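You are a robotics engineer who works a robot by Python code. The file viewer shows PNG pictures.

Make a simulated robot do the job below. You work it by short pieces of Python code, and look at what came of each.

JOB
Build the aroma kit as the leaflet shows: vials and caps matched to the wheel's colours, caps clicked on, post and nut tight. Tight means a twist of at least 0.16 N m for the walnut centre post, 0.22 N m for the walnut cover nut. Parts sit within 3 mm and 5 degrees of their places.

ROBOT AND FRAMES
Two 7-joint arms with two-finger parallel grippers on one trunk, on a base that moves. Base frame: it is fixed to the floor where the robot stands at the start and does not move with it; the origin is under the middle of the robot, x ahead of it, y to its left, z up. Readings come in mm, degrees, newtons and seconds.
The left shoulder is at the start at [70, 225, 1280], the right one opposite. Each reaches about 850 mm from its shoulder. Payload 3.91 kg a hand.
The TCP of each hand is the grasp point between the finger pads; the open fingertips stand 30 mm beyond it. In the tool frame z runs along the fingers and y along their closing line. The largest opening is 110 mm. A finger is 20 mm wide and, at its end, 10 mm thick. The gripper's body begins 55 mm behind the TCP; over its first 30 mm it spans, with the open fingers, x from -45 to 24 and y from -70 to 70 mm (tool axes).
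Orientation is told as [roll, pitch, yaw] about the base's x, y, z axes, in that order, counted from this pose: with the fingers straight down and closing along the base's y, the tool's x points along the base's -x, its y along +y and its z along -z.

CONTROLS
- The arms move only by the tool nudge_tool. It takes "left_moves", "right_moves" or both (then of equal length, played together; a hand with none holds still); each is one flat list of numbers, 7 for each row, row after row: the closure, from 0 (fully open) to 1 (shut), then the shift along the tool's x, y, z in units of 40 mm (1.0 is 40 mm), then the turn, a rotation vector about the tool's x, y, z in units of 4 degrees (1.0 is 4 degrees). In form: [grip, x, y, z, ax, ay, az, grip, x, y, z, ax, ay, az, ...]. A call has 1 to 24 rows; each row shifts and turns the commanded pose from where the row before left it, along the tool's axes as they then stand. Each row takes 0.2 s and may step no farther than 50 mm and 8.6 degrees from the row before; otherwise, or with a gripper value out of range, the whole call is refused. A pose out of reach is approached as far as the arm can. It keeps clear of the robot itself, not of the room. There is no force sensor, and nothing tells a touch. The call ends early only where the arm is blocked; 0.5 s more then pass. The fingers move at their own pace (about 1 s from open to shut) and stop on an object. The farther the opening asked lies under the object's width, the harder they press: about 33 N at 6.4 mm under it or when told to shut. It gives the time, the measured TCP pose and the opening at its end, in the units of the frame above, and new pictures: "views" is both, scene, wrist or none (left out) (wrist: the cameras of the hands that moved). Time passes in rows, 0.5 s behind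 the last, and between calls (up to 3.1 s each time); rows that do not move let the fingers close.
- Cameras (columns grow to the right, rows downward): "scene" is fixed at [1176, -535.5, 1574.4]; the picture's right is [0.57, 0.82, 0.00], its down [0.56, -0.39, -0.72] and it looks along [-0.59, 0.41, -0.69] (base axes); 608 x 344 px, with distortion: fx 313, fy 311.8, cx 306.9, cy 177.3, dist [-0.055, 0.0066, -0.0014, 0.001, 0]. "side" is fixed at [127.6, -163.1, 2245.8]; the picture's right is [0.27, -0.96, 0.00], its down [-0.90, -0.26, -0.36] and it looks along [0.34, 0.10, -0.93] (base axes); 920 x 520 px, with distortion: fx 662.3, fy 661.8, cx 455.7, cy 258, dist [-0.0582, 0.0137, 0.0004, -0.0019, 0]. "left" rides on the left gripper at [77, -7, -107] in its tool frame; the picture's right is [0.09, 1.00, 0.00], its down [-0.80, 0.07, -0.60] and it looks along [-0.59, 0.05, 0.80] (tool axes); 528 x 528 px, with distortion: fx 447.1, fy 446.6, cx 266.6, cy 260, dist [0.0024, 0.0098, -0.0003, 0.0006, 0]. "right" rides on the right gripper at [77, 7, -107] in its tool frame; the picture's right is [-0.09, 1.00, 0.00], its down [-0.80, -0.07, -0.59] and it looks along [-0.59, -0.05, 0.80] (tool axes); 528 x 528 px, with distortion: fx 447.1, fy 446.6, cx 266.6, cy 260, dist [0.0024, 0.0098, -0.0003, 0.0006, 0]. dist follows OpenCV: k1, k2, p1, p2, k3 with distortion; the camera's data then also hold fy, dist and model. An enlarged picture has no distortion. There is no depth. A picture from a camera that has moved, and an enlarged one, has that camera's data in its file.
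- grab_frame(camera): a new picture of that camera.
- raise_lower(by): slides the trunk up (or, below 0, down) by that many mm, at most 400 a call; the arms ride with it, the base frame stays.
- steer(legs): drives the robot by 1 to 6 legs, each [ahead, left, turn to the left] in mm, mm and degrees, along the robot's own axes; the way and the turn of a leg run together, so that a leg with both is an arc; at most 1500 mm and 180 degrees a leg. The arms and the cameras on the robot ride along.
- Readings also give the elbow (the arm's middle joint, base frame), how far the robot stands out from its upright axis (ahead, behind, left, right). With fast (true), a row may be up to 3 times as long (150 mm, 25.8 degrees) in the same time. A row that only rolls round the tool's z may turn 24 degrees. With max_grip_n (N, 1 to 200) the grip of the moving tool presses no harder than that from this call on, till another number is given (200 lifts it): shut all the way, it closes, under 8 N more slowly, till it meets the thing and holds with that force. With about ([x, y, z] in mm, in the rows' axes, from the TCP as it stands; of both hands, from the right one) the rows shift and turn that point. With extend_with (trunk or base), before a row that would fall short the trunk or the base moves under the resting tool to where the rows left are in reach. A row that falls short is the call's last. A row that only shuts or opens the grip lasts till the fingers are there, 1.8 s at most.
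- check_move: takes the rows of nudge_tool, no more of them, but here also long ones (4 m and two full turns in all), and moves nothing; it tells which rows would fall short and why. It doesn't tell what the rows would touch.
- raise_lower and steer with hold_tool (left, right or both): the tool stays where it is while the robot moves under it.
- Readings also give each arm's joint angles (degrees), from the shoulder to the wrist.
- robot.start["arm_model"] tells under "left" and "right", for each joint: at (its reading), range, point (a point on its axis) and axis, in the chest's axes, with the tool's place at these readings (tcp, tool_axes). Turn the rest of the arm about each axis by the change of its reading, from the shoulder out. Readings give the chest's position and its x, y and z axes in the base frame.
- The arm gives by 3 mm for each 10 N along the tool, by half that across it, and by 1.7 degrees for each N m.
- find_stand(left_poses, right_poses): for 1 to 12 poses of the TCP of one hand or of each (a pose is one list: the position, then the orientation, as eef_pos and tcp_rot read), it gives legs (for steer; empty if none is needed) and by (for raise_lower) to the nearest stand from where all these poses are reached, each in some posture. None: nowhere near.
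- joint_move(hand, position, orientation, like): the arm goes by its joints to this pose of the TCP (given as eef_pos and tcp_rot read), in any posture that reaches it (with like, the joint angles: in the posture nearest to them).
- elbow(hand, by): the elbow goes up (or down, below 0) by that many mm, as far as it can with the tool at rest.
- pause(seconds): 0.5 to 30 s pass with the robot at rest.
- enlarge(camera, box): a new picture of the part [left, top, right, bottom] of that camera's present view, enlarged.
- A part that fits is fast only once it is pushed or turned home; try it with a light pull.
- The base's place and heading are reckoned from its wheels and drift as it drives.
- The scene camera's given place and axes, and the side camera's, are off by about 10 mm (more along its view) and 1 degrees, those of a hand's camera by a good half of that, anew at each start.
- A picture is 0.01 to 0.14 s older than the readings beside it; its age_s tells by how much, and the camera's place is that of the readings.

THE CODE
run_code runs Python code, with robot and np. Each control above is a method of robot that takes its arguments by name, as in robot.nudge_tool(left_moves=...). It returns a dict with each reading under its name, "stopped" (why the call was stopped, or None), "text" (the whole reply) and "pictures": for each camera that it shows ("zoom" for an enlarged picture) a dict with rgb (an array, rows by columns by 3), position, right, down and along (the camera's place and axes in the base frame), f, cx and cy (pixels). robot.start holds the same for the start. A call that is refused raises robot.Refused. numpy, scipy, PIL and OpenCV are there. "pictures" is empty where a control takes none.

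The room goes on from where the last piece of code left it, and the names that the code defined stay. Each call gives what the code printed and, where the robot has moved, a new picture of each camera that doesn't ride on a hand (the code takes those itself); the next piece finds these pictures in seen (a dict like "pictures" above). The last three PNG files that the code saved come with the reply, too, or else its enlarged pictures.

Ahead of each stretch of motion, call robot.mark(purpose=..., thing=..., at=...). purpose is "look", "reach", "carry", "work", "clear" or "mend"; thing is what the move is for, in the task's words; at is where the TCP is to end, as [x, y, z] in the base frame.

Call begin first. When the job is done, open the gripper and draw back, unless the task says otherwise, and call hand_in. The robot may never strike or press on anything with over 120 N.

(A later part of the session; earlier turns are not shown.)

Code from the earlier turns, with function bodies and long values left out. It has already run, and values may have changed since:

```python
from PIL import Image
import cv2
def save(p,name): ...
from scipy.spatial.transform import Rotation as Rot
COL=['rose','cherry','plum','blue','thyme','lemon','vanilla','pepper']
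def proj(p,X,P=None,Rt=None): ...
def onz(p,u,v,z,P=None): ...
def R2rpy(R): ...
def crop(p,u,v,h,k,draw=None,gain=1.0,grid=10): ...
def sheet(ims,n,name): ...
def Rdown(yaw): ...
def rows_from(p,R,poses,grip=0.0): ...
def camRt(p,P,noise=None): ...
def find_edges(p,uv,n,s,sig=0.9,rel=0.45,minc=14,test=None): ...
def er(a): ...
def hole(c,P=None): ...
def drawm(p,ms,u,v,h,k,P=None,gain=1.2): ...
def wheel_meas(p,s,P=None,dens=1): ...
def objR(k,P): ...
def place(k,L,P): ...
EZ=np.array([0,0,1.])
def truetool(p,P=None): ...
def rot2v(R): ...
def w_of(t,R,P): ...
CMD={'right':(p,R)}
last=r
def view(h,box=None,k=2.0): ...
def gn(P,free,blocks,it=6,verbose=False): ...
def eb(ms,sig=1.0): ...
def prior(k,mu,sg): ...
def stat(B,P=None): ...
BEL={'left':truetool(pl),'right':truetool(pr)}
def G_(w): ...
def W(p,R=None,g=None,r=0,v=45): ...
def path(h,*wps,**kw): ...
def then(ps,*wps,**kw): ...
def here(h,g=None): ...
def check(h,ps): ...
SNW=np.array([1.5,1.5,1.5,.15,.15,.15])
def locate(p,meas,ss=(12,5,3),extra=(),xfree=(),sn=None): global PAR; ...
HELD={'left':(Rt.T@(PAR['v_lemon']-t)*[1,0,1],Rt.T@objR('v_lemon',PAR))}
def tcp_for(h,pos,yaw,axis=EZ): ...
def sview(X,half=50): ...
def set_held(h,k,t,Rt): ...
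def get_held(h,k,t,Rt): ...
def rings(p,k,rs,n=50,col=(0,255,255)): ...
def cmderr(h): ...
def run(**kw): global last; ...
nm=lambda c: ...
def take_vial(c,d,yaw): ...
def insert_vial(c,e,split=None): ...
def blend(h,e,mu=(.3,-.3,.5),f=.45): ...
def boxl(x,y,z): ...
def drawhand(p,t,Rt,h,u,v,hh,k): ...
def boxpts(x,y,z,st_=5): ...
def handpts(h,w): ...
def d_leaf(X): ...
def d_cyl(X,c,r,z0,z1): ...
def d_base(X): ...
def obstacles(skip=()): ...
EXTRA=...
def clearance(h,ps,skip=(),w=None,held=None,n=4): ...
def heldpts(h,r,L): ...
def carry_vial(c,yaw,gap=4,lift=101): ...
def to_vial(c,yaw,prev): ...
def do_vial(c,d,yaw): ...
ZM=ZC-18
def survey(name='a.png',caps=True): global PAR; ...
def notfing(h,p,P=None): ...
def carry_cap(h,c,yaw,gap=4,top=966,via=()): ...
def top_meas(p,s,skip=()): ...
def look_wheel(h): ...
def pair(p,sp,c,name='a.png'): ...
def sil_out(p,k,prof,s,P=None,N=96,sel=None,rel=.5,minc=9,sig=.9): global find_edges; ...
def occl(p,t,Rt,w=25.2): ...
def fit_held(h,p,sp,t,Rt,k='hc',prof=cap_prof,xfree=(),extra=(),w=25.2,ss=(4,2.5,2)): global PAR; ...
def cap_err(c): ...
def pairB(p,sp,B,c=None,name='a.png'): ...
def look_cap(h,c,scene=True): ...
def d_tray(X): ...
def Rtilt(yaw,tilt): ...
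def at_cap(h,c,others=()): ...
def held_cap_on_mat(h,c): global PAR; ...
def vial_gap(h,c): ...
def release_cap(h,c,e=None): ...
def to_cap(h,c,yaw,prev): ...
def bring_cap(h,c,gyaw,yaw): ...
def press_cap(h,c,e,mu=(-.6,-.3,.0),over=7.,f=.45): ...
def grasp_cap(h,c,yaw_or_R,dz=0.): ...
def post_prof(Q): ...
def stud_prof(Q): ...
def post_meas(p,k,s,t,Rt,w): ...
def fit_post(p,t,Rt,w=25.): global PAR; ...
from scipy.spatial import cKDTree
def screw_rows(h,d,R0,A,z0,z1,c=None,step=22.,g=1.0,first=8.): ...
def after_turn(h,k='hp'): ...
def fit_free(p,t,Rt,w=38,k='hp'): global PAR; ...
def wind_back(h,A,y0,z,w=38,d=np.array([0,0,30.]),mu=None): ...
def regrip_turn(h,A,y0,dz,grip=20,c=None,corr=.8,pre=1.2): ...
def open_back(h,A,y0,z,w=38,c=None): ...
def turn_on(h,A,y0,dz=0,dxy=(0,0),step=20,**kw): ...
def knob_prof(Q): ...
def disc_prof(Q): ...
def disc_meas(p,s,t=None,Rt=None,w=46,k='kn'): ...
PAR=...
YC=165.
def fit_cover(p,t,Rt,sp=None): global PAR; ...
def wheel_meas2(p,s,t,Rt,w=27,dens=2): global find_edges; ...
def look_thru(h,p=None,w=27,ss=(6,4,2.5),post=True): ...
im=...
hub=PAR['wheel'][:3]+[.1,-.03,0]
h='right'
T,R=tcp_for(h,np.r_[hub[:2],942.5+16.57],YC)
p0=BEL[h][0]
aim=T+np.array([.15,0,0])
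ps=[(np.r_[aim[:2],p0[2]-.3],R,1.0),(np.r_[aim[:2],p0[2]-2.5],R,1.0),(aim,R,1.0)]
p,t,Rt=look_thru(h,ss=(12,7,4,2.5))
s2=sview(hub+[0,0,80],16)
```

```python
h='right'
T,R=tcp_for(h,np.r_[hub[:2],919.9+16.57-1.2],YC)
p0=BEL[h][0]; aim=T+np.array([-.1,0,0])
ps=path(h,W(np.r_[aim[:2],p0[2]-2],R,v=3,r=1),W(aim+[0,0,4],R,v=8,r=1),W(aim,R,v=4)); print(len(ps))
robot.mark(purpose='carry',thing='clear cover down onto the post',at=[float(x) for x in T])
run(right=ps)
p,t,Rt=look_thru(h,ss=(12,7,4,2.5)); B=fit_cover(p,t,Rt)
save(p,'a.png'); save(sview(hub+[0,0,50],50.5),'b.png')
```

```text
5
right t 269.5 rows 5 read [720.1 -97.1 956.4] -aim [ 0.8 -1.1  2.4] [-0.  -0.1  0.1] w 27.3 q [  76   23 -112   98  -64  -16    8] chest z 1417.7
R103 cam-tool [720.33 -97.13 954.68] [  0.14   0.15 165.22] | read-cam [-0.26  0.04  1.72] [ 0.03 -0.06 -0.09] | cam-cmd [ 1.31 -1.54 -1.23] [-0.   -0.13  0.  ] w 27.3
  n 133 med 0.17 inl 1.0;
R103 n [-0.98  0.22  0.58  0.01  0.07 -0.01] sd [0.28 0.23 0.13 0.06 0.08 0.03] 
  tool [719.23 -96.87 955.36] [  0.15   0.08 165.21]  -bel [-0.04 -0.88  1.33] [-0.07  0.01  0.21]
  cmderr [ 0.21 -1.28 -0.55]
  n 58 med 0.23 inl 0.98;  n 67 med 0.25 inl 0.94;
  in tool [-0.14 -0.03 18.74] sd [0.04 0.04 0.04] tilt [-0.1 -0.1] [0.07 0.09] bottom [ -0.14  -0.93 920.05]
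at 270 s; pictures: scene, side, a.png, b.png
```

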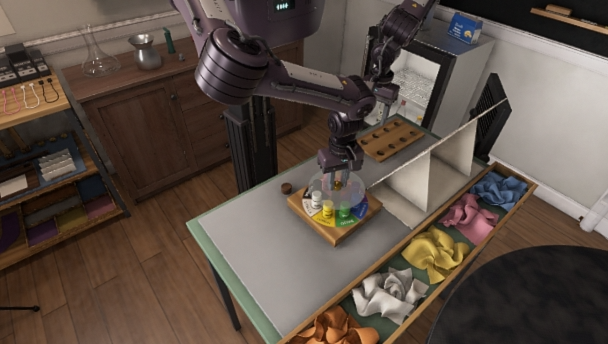

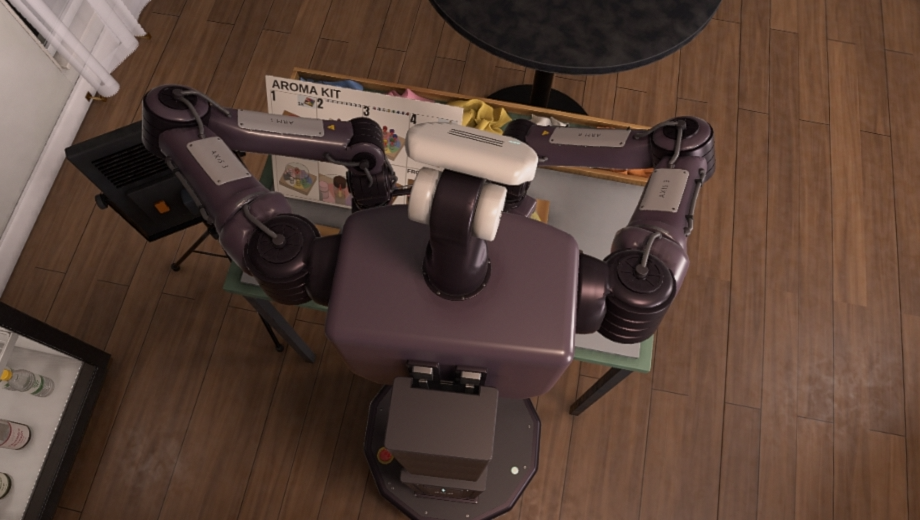

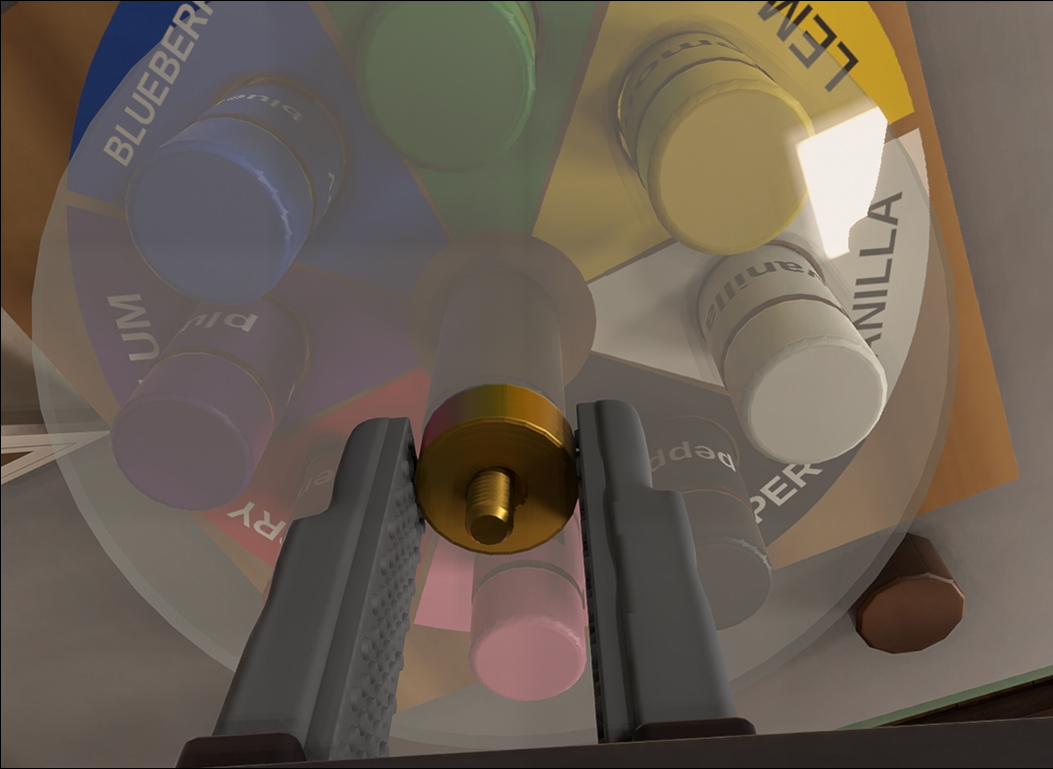

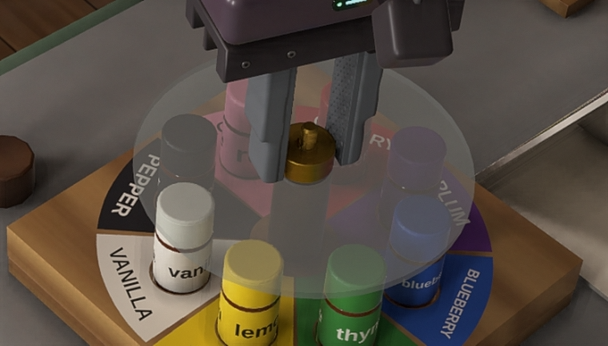

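```python
pc_=p
sn=sview(PAR['nut']-[0,0,10],16); save(sn,'b.png')
u,v=proj(p,PAR['nut']-[0,0,8])[0]; print(u,v)
pn=view('right',[405,245,505,345],5.0); PAR['n_'+pn['id']]=PAR['n_'+p['id']].copy(); save(pn,'a.png'); print(pn['rgb'].shape, truetool(pn)[0])
```

```text
901.0562614697649 597.8897174293122
R104 cam-tool [720.33 -97.13 954.68] [  0.14   0.15 165.22] | read-cam [-0.26  0.04  1.72] [ 0.03 -0.06 -0.09] | cam-cmd [ 1.31 -1.54 -1.23] [-0.   -0.13  0.  ] w 27.3
(500, 497, 3) [719.23 -96.87 955.36]
at 270 s; pictures: b.png, a.png
```

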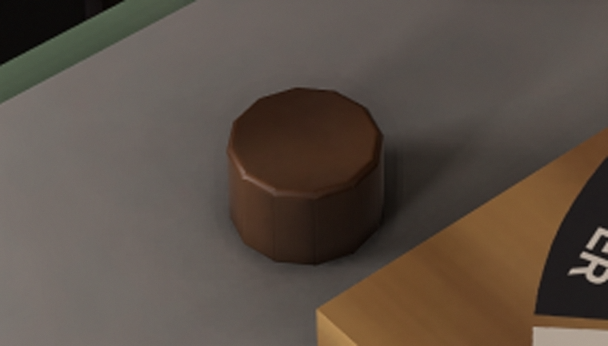

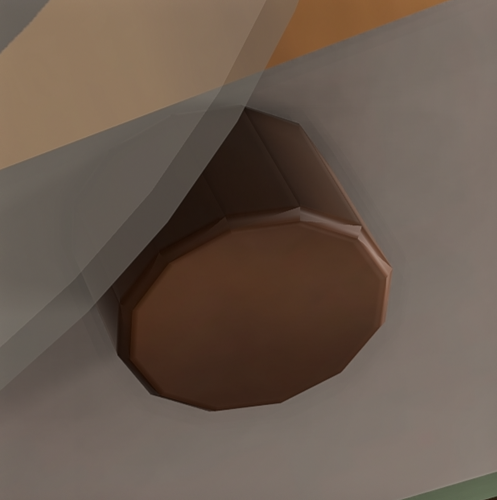

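```python
def nut_verts(Q,k='nu'):
    R,H,b=Q['ndim']; E=er(Q['a'+k][0]+30.*np.arange(12))
    L=np.concatenate([r*E+z*EZ for r,z in[(R-b,0),(R,-b),(R,-H+.3)]]); return place(k,L,Q)
def nut_meas(p,s,k='nu',N=96,sel=None,rel=.7,minc=7,sig=1.0):
    Rt=camRt(p,PAR); uv=proj(p,nut_verts(PAR,k),Rt=Rt)
    hi=cv2.convexHull(uv.astype(np.float32),returnPoints=False)[:,0]; a,b=hi,np.roll(hi,-1)
    L=np.linalg.norm(uv[b]-uv[a],axis=1); cs=np.r_[0,np.cumsum(L)]; t=(np.arange(N)+.5)/N*cs[-1]; e=np.searchsorted(cs,t)-1; f=((t-cs[e])/L[e])[:,None]; a,b=a[e],b[e]
    def gen(Q): V=nut_verts(Q,k); return (1-f)*V[a]+f*V[b]
    tt=uv[b]-uv[a]; n=np.stack([-tt[:,1],tt[:,0]],1); n/=np.linalg.norm(n,axis=1)[:,None]; u0=proj(p,gen(PAR),Rt=Rt); n*=np.sign((n*(u0-uv.mean(0))).sum(1))[:,None]
    q,ok,c0,c1=find_edges(p,u0,-n,s,rel=rel,minc=minc,sig=sig)
    if sel is not None: ok&=sel(gen(PAR),u0,n)
    return [dict(p=p,gen=gen,q=q[ok],n=n[ok],ok=ok,w=1.0)] if ok.sum() else []
PAR['nu']=PAR['nut'].copy(); PAR['tnu']=np.zeros(2); PAR['ndim']=np.array([16.5,21.5,1.]); 
X=onz(pn,300,207,852); PAR['anu']=np.array([np.degrees(np.arctan2(*(X-PAR['nut'])[1::-1]))%30]); print(X,PAR['anu'])
seln=lambda X,uv,n:(uv[:,0]+uv[:,1]*.7>345)
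for s_ in(14,8,5,4):
    B=eb(nut_meas(pn,s_,sel=seln,sig=1.5),1.5)+eb(nut_meas(sn,s_*.7,sig=1.5),1.5)
    PAR,SD=gn(PAR,['nu','anu','ndim'],B+[prior('ndim',[16.5,21.5,1],[1,2,.2]),lambda Q:np.array([Q['nu'][2]-Q['ndim'][1]-ZM])/.3],8)
stat(B)
for k in['nu','anu','ndim']: print(k,PAR[k],SD[k])
ms=[m for b in B for m in b.ms]
sheet([drawm(pn,ms,250,250,200,2,gain=1.5),drawm(sn,ms,304,172,130,3,gain=1.5)],2,'a.png')
```

```text
[ 595.79 -186.53  852.  ] [3.14]
  n 58 med 0.46 inl 0.78;  n 95 med 0.49 inl 0.85;
nu [ 581.3  -179.05  853.93] [0.1  0.04 0.22]
anu [4.28] [0.7]
ndim [16.79 22.76  1.03] [0.05 0.24 0.2 ]
at 270 s; pictures: a.png
```

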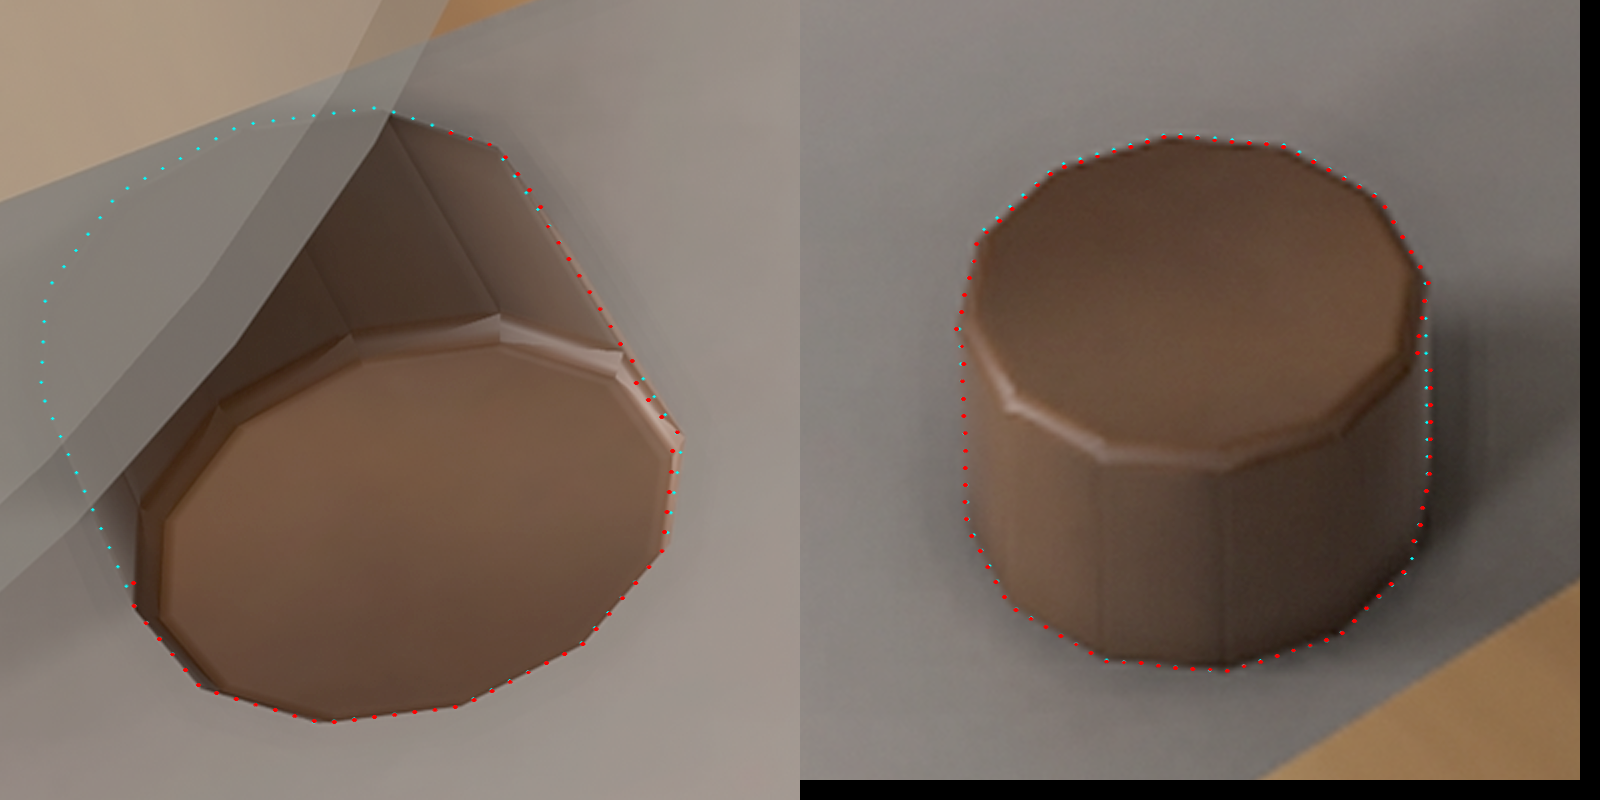

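```python
h='right'
kc=PAR['kn'].copy()
EXTRA['cover']=lambda X:np.minimum(d_cyl(X,kc,80,920,924),d_cyl(X,kc,14,924,936.6))
EXTRA['nut']=lambda X:d_cyl(X,PAR['nu'],16.8,831,854)
p0=BEL[h][0]; nu=PAR['nu']
def route(Y):
    ps=here(h,G_(50))
    return then(ps,W([p0[0],p0[1],1000],165+.12*(Y-165),r=20,v=30),W([nu[0],nu[1],1000],165+.72*(Y-165),r=45),W([nu[0],nu[1],905],Y,r=0,v=30),W([nu[0],nu[1],869],Y,v=16))
for Y in(319.3,349.3):
    ps=route(Y); print(Y,len(ps)); clearance(h,ps[1:],n=6)
    k=int(np.ceil(len(ps)/24)); q=ps[::-1][::k][::-1]
    q2=q+[(np.r_[nu[:2],1010],Rdown(Y),1.),(np.r_[hub[:2],1010],Rdown(Y),1.),(np.r_[hub[:2],970],Rdown(Y),1.)]
    print(robot.check_move(right_moves=rows_from(*BEL[h],q2[-24:] if len(q2)<=24 else q2[::-1][::2][::-1]))['text'])
Hl=np.concatenate([BEL['left'][0]+L@BEL['left'][1].T for L in handpts('left',60).values()]); kd=cKDTree(Hl); Hr=np.concatenate(list(handpts('right',40).values()))
print([round(kd.query(p_+Hr@R_.T)[0].min()) for p_,R_,g_ in ps])
print([round(kd.query(np.r_[hub[:2],1005]+Hr@Rdown(y).T)[0].min()) for y in range(350,-10,-20)])
print([round(kd.query(np.r_[hub[:2],970]+Hr@Rdown(y).T)[0].min()) for y in range(350,-10,-20)])
```

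```text
319.3 24
  clear: [(('fing', 'cover'), (6.1, [719.0, -97.0, 960.0])), (('fing', 'mat'), (7.7, [581.0, -179.0, 869.0])), (('fing', 'nut'), (8.2, [581.0, -179.0, 879.0])), (('fing', 'base'), (11.2, [581.0, -179.0, 869.0])), (('fing', 'post'), (14.6, [719.0, -97.0, 960.0])), (('fing', 'pv_vanilla'), (16.3, [719.0, -97.0, 960.0]))]
every row is in reach
349.3 28
  clear: [(('fing', 'cover'), (5.2, [719.0, -97.0, 959.0])), (('fing', 'mat'), (7.7, [581.0, -179.0, 869.0])), (('fing', 'nut'), (8.2, [581.0, -179.0, 869.0])), (('fing', 'post'), (14.0, [719.0, -97.0, 959.0])), (('fing', 'pv_vanilla'), (15.6, [719.0, -97.0, 959.0])), (('fing', 'pv_plum'), (16.7, [719.0, -97.0, 959.0]))]
every row is in reach
[91, 91, 91, 91, 92, 95, 96, 96, 98, 102, 89, 79, 72, 70, 76, 79, 88, 103, 120, 139, 155, 155, 155, 155, 155, 157, 160, 163]
[77, 45, 34, 37, 54, 90, 87, 91, 88, 88, 92, 92, 92, 92, 92, 87, 91, 88]
[79, 49, 39, 41, 57, 91, 90, 91, 91, 90, 91, 90, 90, 91, 90, 91, 90, 90]
at 270 s; pictures: scene, side
```

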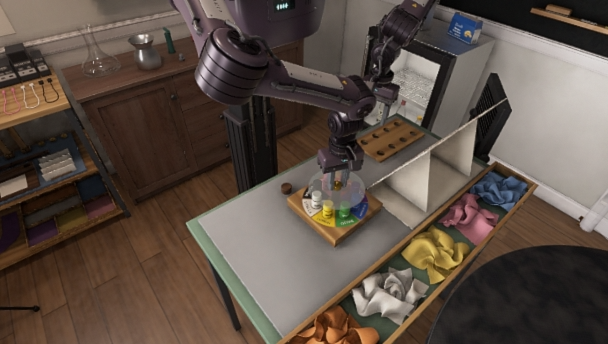

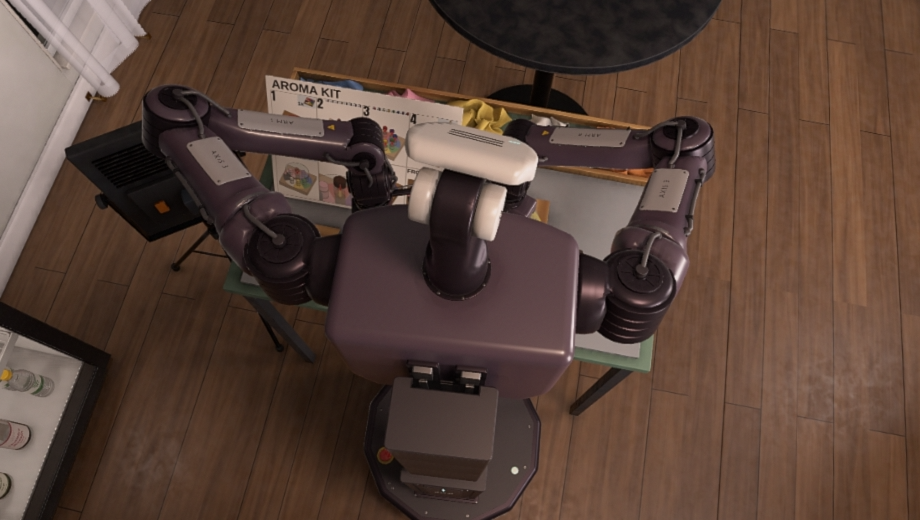

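```python
h='right'
robot.mark(purpose='clear',thing='let go of the clear cover',at=[float(x) for x in BEL[h][0]+[0,0,1]])
p0,R0=BEL[h]
run(right=[(p0+[0,.3,1.4],R0,1.0),(p0+[0,.3,1.4],R0,G_(50))])
BEL[h]=(p0+[0,.3,.2],R0); p0=BEL[h][0]
Y=319.3
ps=path(h,W([p0[0],p0[1],1000],165+.1*(Y-165),r=20,v=30),W([nu[0],nu[1],1000],165+.72*(Y-165),r=45),W([nu[0],nu[1],905],Y,r=0,v=30),W([nu[0],nu[1],870],Y,v=16))
print(len(ps)); clearance(h,ps[1:],n=8); check(h,ps)
robot.mark(purpose='reach',thing='walnut cover nut',at=[float(nu[0]),float(nu[1]),864.0])
run(right=ps)
pr=view('right'); t,Rt=truetool(pr)
t,Rt=locate(pr,lambda s:eb(nut_meas(pr,s,sel=occl(pr,t,Rt,50))),ss=(18,9,4,3))
BEL[h]=(t,Rt); print('nut in tool',Rt.T@(PAR['nu']-t),'cmderr',cmderr(h))
Image.fromarray(drawm(pr,[m for b in pr['B'] for m in b.ms],500,450,300,1.6,gain=1.5)).save('a.png')
save(sview(hub+[-40,-30,30],60),'b.png')
```

```text
right t 270.4 rows 2 read [719.7 -96.3 955.1] -aim [ 0.4  0.3 -1.7] [ 0.  -0.1 -0.1] w 50.6 q [  76   23 -112   98  -65  -16    9] chest z 1417.7
23
  clear: [(('fing', 'nut'), (8.2, [581.0, -179.0, 880.0])), (('fing', 'mat'), (8.7, [581.0, -179.0, 870.0])), (('fing', 'base'), (11.2, [581.0, -179.0, 870.0])), (('fing', 'cover'), (16.1, [719.0, -97.0, 979.0])), (('body', 'cover'), (19.6, [581.0, -179.0, 870.0])), (('fing', 'post'), (20.4, [719.0, -97.0, 979.0])), (('body', 'pv_pepper'), (27.9, [581.0, -179.0, 870.0])), (('fing', 'pv_vanilla'), (32.9, [719.0, -97.0, 979.0]))]
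right t 275.4 rows 23 read [ 579.9 -178.1  870.4] -aim [-1.4  0.9  0.4] [-0.3 -0.  -0.3] w 50.6 q [  68   27 -132  109  -44  -35 -144] chest z 1420.9
R105 cam-tool [ 577.86 -177.3   870.1 ] [ -0.36  -0.2  -40.95] | read-cam [ 2.02 -0.82  0.3 ] [ 0.12 -0.1  -0.02] | cam-cmd [-3.23  0.47 -1.65] [-0.4   0.02 -0.26] w 50.6
  n 95 med 0.47 inl 0.68;
R105 n [ 0.61 -0.98  0.41  0.02 -0.04 -0.  ] sd [0.38 0.36 0.26 0.14 0.14 0.14] 
  tool [ 578.55 -178.26  870.53] [ -0.32  -0.22 -40.95]  -bel [-2.76  0.8   0.53] [-0.38  0.04 -0.25]
nut in tool [-2.54  1.29 16.6 ] cmderr [-2.55 -0.48 -1.22]
at 275 s; pictures: scene, side, a.png, b.png
```

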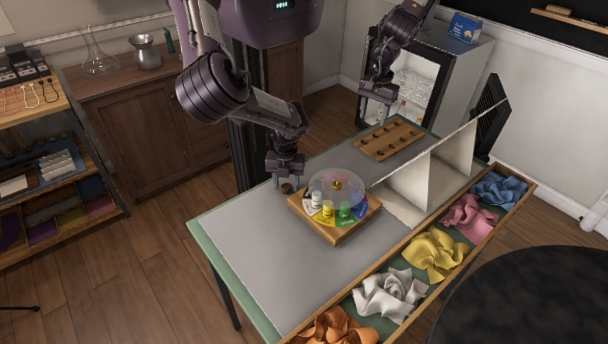

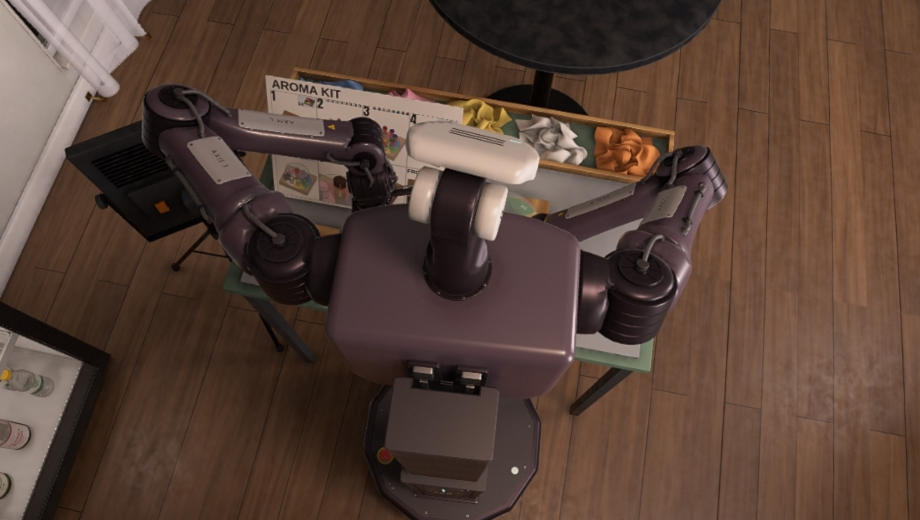

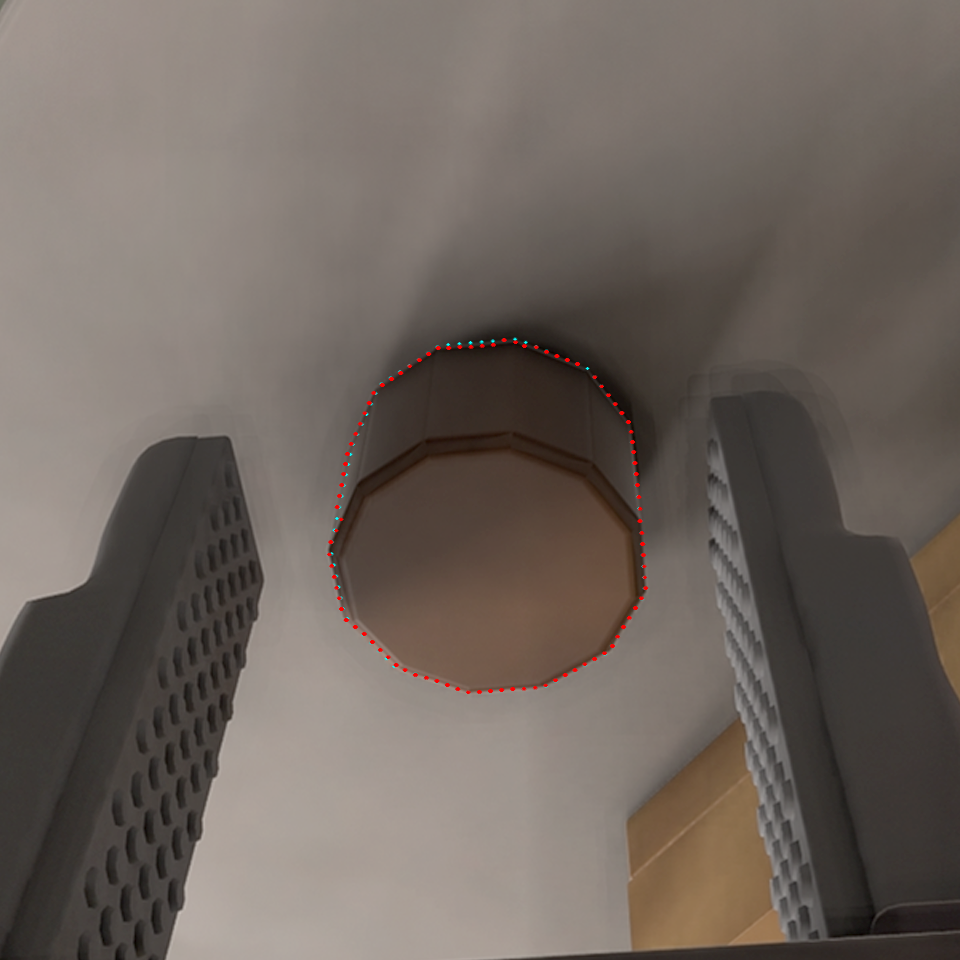

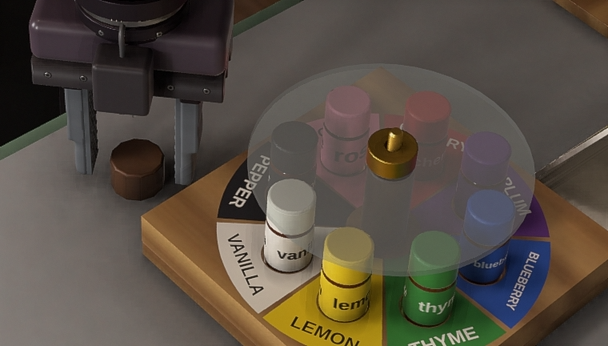

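```python
h='right'
T=np.r_[PAR['nu'][:2],864.3]; aim=T+.35*(cmderr(h)-np.array([-.8,-.4,-1]))
run(right=path(h,W(aim,Y,v=5)))
pr2=view('right'); t,Rt=truetool(pr2); n1,n2='n_'+pr['id'],'n_'+pr2['id']
t1,Rt1=truetool(pr)
for s_ in(16,8,4,3):
    t,Rt=truetool(pr2)
    B=eb(nut_meas(pr2,s_,sel=occl(pr2,t,Rt,50)))+eb(nut_meas(pr,min(s_,4),sel=occl(pr,t1,Rt1,50)))+eb(nut_meas(pn,4,sel=seln,sig=1.5),2)+eb(nut_meas(sn,3,sig=1.5),2)
    PAR,SD=gn(PAR,['nu','anu','ndim',n1,n2],B+[prior('ndim',[16.7,22.3,1],[.5,1,.2]),lambda Q:np.array([Q['nu'][2]-Q['ndim'][1]-ZM])/.2,prior(n1,np.zeros(6),SNW),prior(n2,np.zeros(6),SNW)],8)
stat(B)
for k in['nu','anu','ndim',n1,n2]: print(k,PAR[k],SD[k])
t,Rt=truetool(pr2); BEL[h]=(t,Rt); print(t,R2rpy(Rt),'nut in tool',Rt.T@(PAR['nu']-t),'cmderr',cmderr(h))
Image.fromarray(drawm(pr2,[m for b in B for m in b.ms],500,450,220,2,gain=1.5)).save('a.png')
```

```text
right t 276.2 rows 2 read [ 583.4 -179.7  864.4] -aim [ 2.7 -0.7  0.2] [0.3 0.2 0.4] w 50.6 q [  67   27 -133  108  -42  -34 -146] chest z 1420.9
R106 cam-tool [ 581.29 -179.29  863.58] [  0.06   0.3  -40.28] | read-cam [ 2.08 -0.45  0.82] [ 0.03 -0.03  0.  ] | cam-cmd [-1.94 -0.69 -1.86] [-0.14  0.17  0.16] w 50.6
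  n 93 med 0.33 inl 0.77;  n 96 med 0.27 inl 0.85;  n 57 med 1.49 inl 0.42;  n 95 med 0.41 inl 0.95;
nu [ 581.15 -178.91  853.32] [0.11 0.06 0.24]
anu [4.9] [0.36]
ndim [16.97 22.03  1.03] [0.05 0.23 0.2 ]
n_R105 [ 0.48 -0.65  0.17 -0.02 -0.02  0.  ] [0.41 0.4  0.37 0.13 0.13 0.14]
n_R106 [-0.11  0.38  0.06 -0.02  0.03 -0.01] [0.4  0.38 0.35 0.13 0.14 0.14]
[ 581.12 -178.97  863.64] [  0.02   0.31 -40.29] nut in tool [-0.04  0.05 10.32] cmderr [-2.12 -0.37 -1.8 ]
at 276 s; pictures: scene, side, a.png
```

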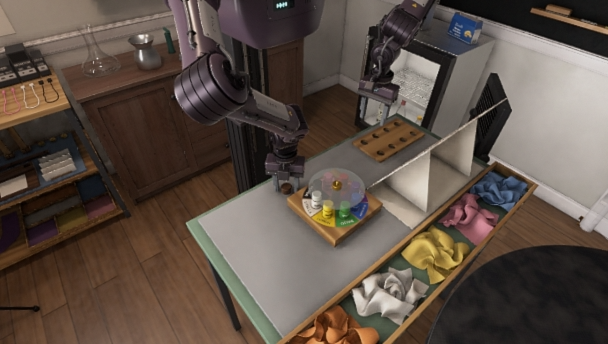

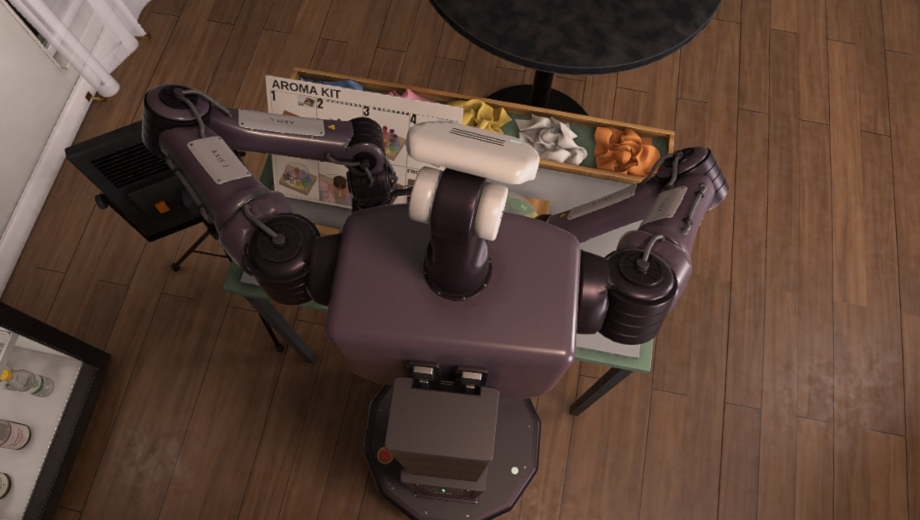

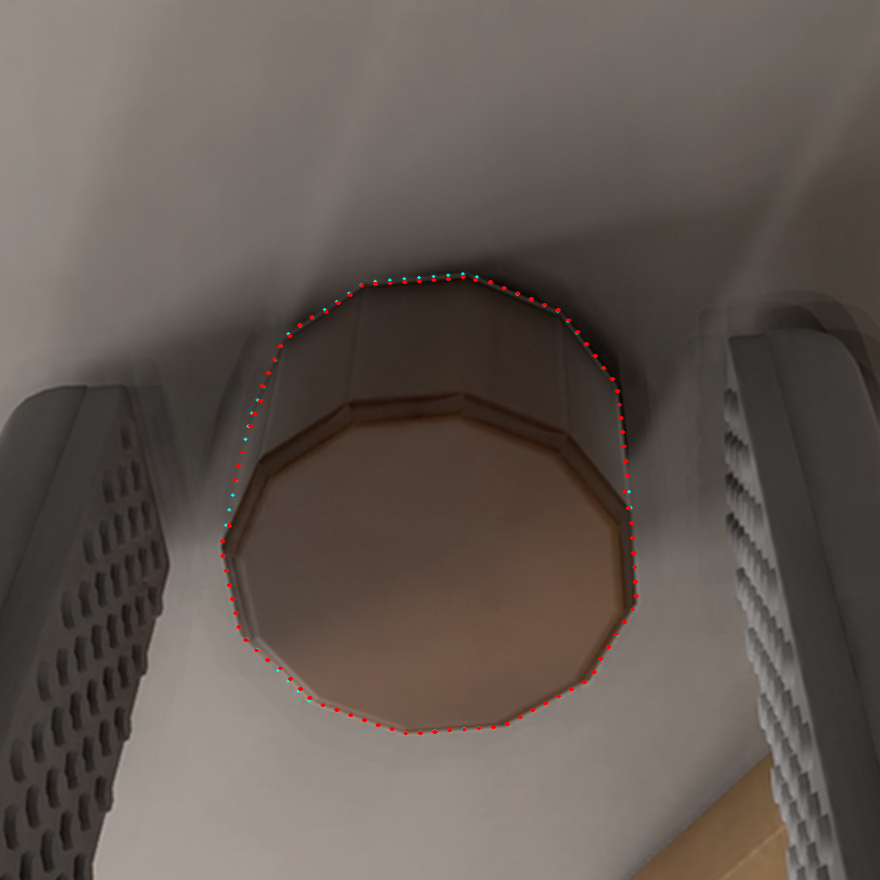

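```python
h='right'; get_held(h,'nu',t,Rt); ANU=PAR['anu'][0]-R2rpy(Rt)[2]
YN=340.
Th,Rh=tcp_for(h,np.r_[hub[:2],955.5+22],YN); Th=Th+(cmderr(h)-np.array([-.3,-.4,-1.5]))
ps=here(h,1.0)
ps=then(ps,W([t[0],t[1],1002],319.7,r=50,v=35),W([Th[0],Th[1],1002],Rh,r=12,v=40),W(Th,Rh,v=15))
hp=heldpts(h,17,22); print(len(ps)); clearance(h,ps[1:],skip=('nut','mat'),w=33,held=hp,n=6); check(h,ps)
robot.mark(purpose='carry',thing='walnut cover nut to the post stud',at=[float(x) for x in Th])
run(right=ps,max_grip_n=25)
PAR['kn']=kc.copy()
p,t,Rt=look_thru(h,w=32,ss=(14,8,4,2.5))
def fit_nut(p,t,Rt,w=32):
    global PAR,ANU
    set_held('right','nu',t,Rt); mu,mt=PAR['nu'].copy(),PAR['tnu'].copy(); PAR['anu']=np.array([ANU+R2rpy(Rt)[2]]); a0=PAR['anu'].copy()
    for s_ in(6,3,2.5):
        B=eb(nut_meas(p,s_,sel=occl(p,t,Rt,w)))
        PAR,SD=gn(PAR,['nu','tnu','anu'],B+[prior('nu',mu,[.5,.5,.3]),prior('tnu',mt,.3),prior('anu',a0,3)])
    stat(B); get_held('right','nu',t,Rt); ANU=PAR['anu'][0]-R2rpy(Rt)[2]
    bot=PAR['nu']-objR('nu',PAR)[:,2]*22
    print('  in tool',HELD['right'][0],'ang',ANU%30,'tilt',PAR['tnu'],'bottom',bot-[hub[0],hub[1],0]); return B
B=fit_nut(p,t,Rt)
Image.fromarray(crop(p,527,385,400,1.3,[(np.tile(m['q'],(9,1)),(255,0,0)) for b in p['B']+B for m in b.ms]+rings(p,'kn',[(-.7,13.88),(-12.6,13.88)]),gain=1.2,grid=0)).save('a.png')
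s2=sview(hub+[0,0,85],16)
Image.fromarray(crop(s2,304,172,170,2.5,rings(s2,'hp',[(26.3,3.9)])+[(proj(s2,nut_verts(PAR)),(255,0,0))],gain=1.5,grid=0)).save('b.png')
```

```text
11
  clear: [(('held', 'post'), (13.7, [717.0, -96.0, 988.0])), (('fing', 'post'), (15.7, [717.0, -96.0, 988.0])), (('fing', 'base'), (17.8, [581.0, -179.0, 874.0])), (('held', 'cover'), (18.6, [717.0, -96.0, 988.0])), (('body', 'cover'), (20.2, [581.0, -179.0, 874.0])), (('fing', 'cover'), (21.0, [717.0, -96.0, 988.0]))]
right t 279.9 rows 11 read [719.9 -97.8 987.4] -aim [ 2.4 -1.8 -0.1] [-0.2 -0.2 -0.2] w 32.6 q [  86   21 -119  103  -61  -10 -160] chest z 1420.6
R107 cam-tool [719.62 -96.85 987.17] [  0.06  -0.14 -20.21] | read-cam [ 0.24 -0.95  0.23] [-0.1   0.19  0.03] | cam-cmd [ 0.04 -1.23 -2.15] [-0.28 -0.24 -0.06] w 32.6
  n 164 med 0.18 inl 0.97;
R107 n [ 0.   -0.43  0.48  0.01  0.03  0.11] sd [0.35 0.31 0.15 0.07 0.09 0.03] 
  tool [719.66 -97.11 987.61] [  0.07  -0.11 -20.09]  -bel [ 2.19 -1.12  0.09] [-0.1  -0.41 -0.09]
  cmderr [ 0.08 -1.49 -1.72]
  n 57 med 0.3 inl 0.88;
  in tool [-0.34  0.02 10.35] ang 15.73477736306107 tilt [-0.11 -0.51] bottom [  0.92  -1.29 955.26]
at 280 s; pictures: scene, side, a.png, b.png
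```

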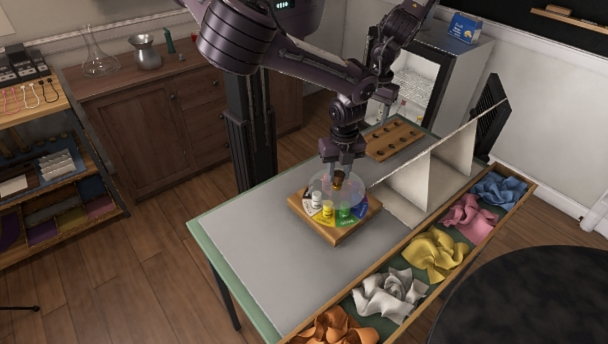

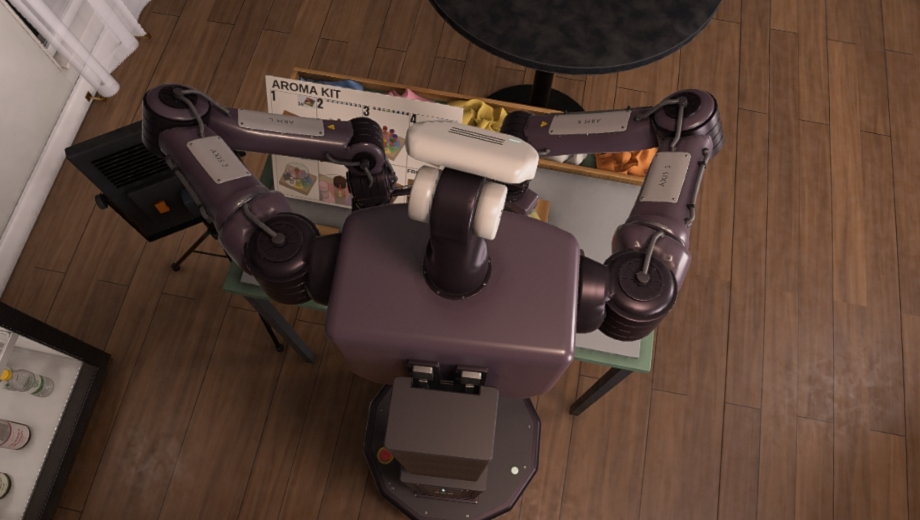

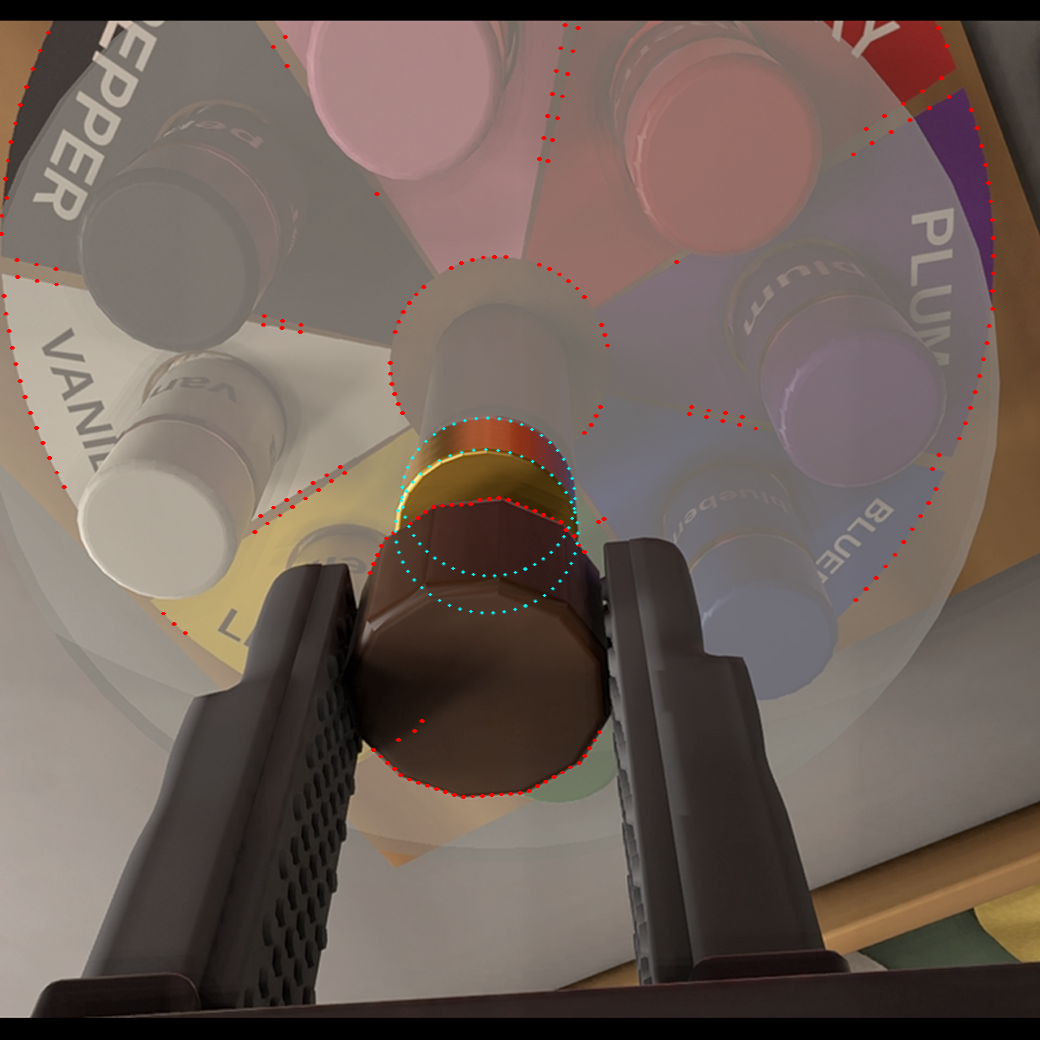

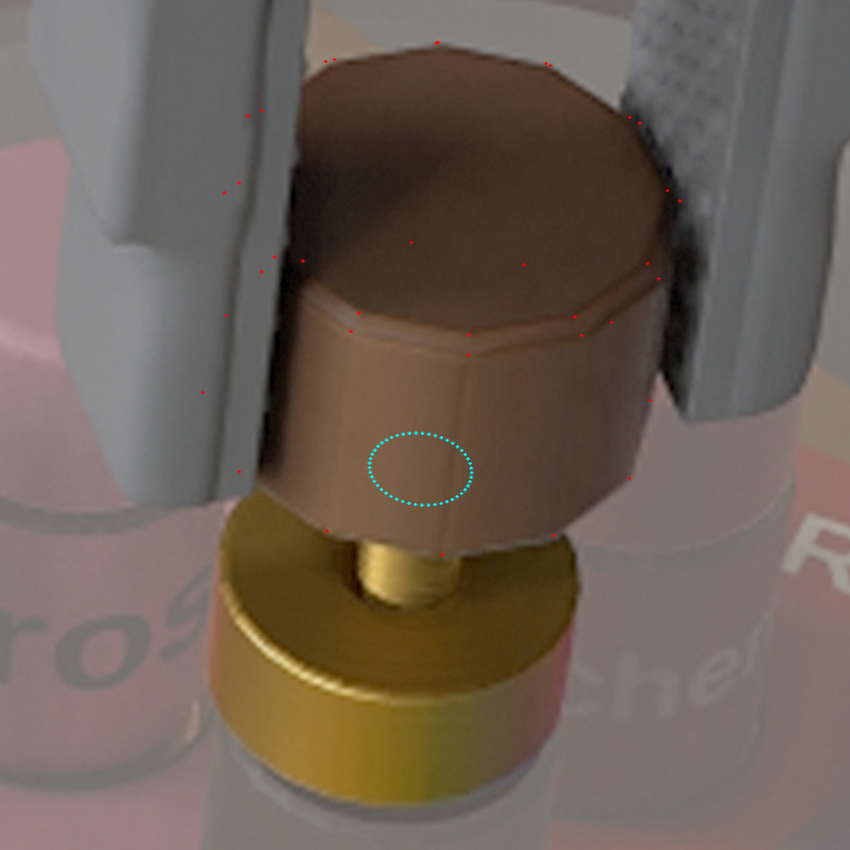

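```python
h='right'
T,R=tcp_for(h,np.r_[hub[:2],945.3+22],YN); R=Rot.from_rotvec(np.radians(rot2v(R@Rdown(YN).T))*.6).as_matrix()@Rdown(YN)
T[:2]=hub[:2]-(R@(HELD[h][0]+HELD[h][1]@[0,0,-22]))[:2]
aim=T+.35*(cmderr(h)-np.array([-.3,-.4,-1.5])); print(T,aim,R2rpy(R))
robot.mark(purpose='carry',thing='walnut cover nut onto the post stud',at=[float(x) for x in T])
ps=path(h,W(aim+[0,0,5],R,r=2,v=6),W(aim,R,v=4)); print(len(ps)); run(right=ps)
p,t,Rt=look_thru(h,w=32,ss=(14,8,4,2.5)); B=fit_nut(p,t,Rt)
s2=sview(hub+[0,0,85],16)
Image.fromarray(crop(s2,304,172,170,2.5,rings(s2,'hp',[(26.3,3.9)])+[(proj(s2,nut_verts(PAR)),(255,0,0))],gain=1.5,grid=0)).save('b.png')
```

```text
[718.94 -95.86 977.65] [719.07 -96.24 977.58] [ -0.     0.24 -20.  ]
3
right t 280.7 rows 3 read [719.7 -94.4 979.1] -aim [0.6 1.8 1.5] [-0.1  0.1 -0.2] w 32.6 q [  85   20 -120  101  -60  -10 -160] chest z 1420.7
R108 cam-tool [719.2  -95.66 978.44] [  0.03   0.33 -20.16] | read-cam [0.48 1.27 0.66] [-0.13  0.02 -0.01] | cam-cmd [ 0.21 -0.91 -0.85] [-0.21 -0.14 -0.11] w 32.6
  n 157 med 0.18 inl 0.99;
R108 n [-0.86  0.77  0.15  0.04  0.03  0.05] sd [0.32 0.29 0.14 0.07 0.08 0.03] 
  tool [718.33 -94.74 978.52] [  0.06   0.37 -20.11]  -bel [-0.75  1.5   0.95] [ 0.1   0.1  -0.11]
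  cmderr [-0.67  0.01 -0.77]
  n 58 med 0.26 inl 0.83;
  in tool [-0.3  -0.04 10.33] ang 15.66811111539812 tilt [ 0.01 -0.11] bottom [ -0.7    1.12 946.19]
at 281 s; pictures: scene, side, b.png
```

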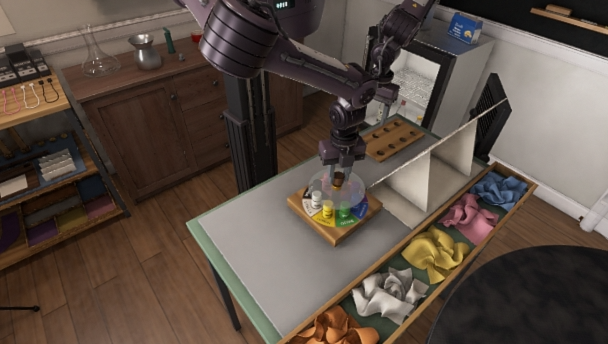

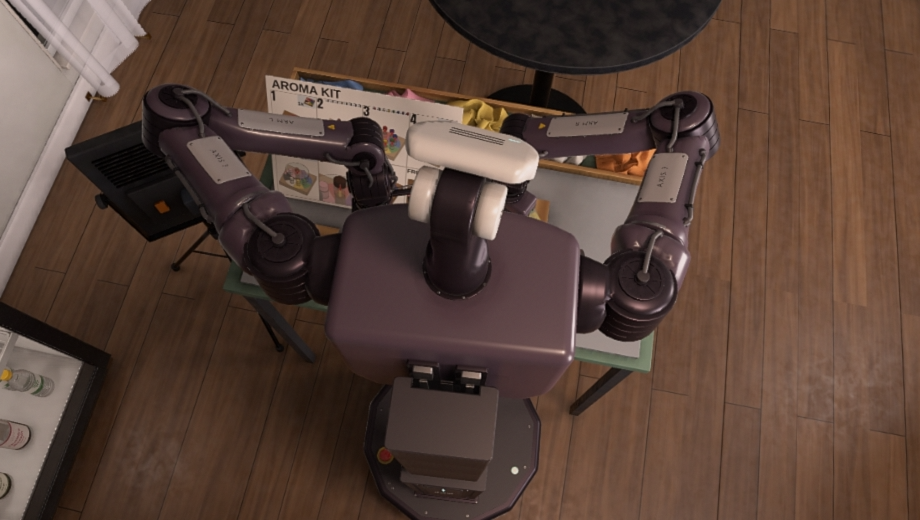

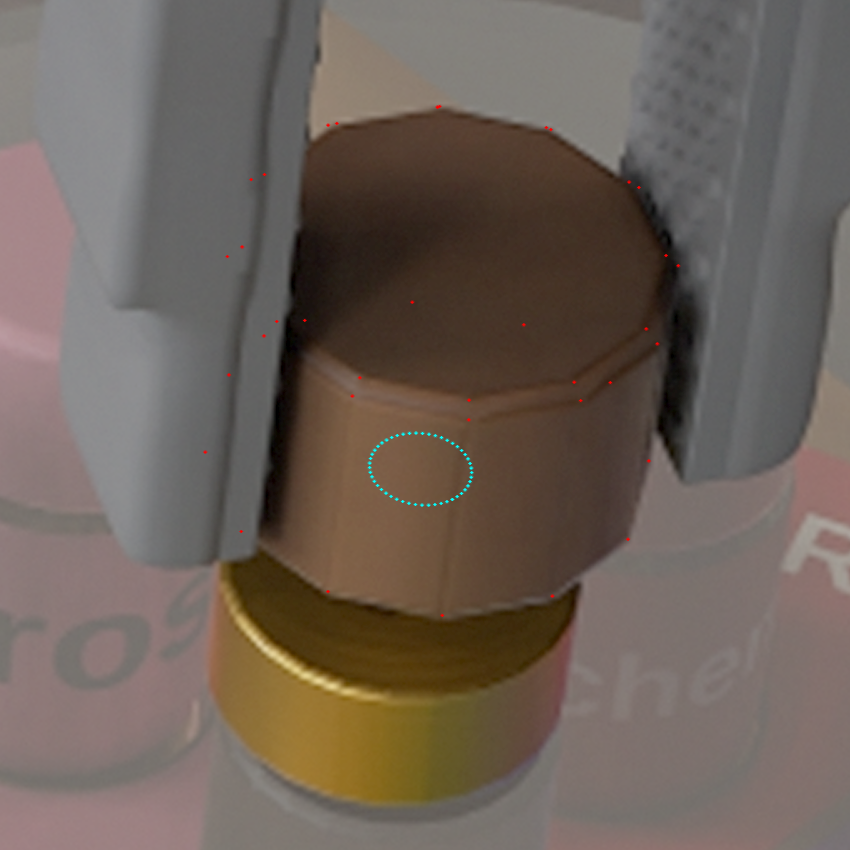

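```python
h='right'
p0,R0=BEL[h]; off=np.array([.7,-1.12,0])*.7
ps=[(p0+off+[0,0,-.5],R0,1.0),(p0+off+[0,0,-3.5],R0,1.0),(p0+off+[0,0,-7.0],R0,1.0)]
robot.mark(purpose='carry',thing='walnut cover nut down onto the thread',at=[float(x) for x in ps[-1][0]])
run(right=ps)
p,t,Rt=look_thru(h,w=32,ss=(14,8,4,2.5)); B=fit_nut(p,t,Rt); print(rot2v(Rt@w_of(*CMD[h],PAR)[1].T))
s2=sview(hub+[0,0,85],16)
Image.fromarray(crop(s2,304,172,170,2.5,rings(s2,'hp',[(26.3,3.9)])+[(proj(s2,nut_verts(PAR)),(255,0,0))],gain=1.5,grid=0)).save('b.png')
print([l for l in last['text'].split('\n') if 'allow' in l or 'elbow' in l])
```

```text
right t 281.6 rows 3 read [719.3 -95.2 973.9] -aim [0.5 0.3 2.4] [ 0.  -0.1  0.1] w 32.6 q [  85   20 -120  100  -59  -10 -161] chest z 1422.5
R109 cam-tool [720.03 -95.53 973.26] [  0.09   0.39 -20.17] | read-cam [-0.75  0.34  0.64] [-0.02 -0.09  0.19] | cam-cmd [0.55 0.   0.97] [-0.13 -0.11 -0.12] w 32.6
  n 157 med 0.17 inl 0.98;
R109 n [-1.17 -0.34 -0.3  -0.02 -0.03  0.08] sd [0.3  0.28 0.14 0.07 0.08 0.03] 
  tool [718.98 -95.8  973.01] [  0.08   0.35 -20.09]  -bel [ 0.16 -0.28  1.49] [ 0.02 -0.03  0.02]
  cmderr [-0.5  -0.27  0.72]
  n 58 med 0.25 inl 0.98;
  in tool [-0.68 -0.1  10.75] ang 15.36041253705617 tilt [-0.05 -0.12] bottom [  0.29  -0.15 940.26]
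[-0.15 -0.14 -0.04]
['left_elbow: [519.9, 388.0, 1401.2]', 'right_elbow: [737.0, -340.8, 1382.5]', "right joints allow a turn about the tool's z of: [340.0, -20.0]"]
at 282 s; pictures: scene, side, b.png
```

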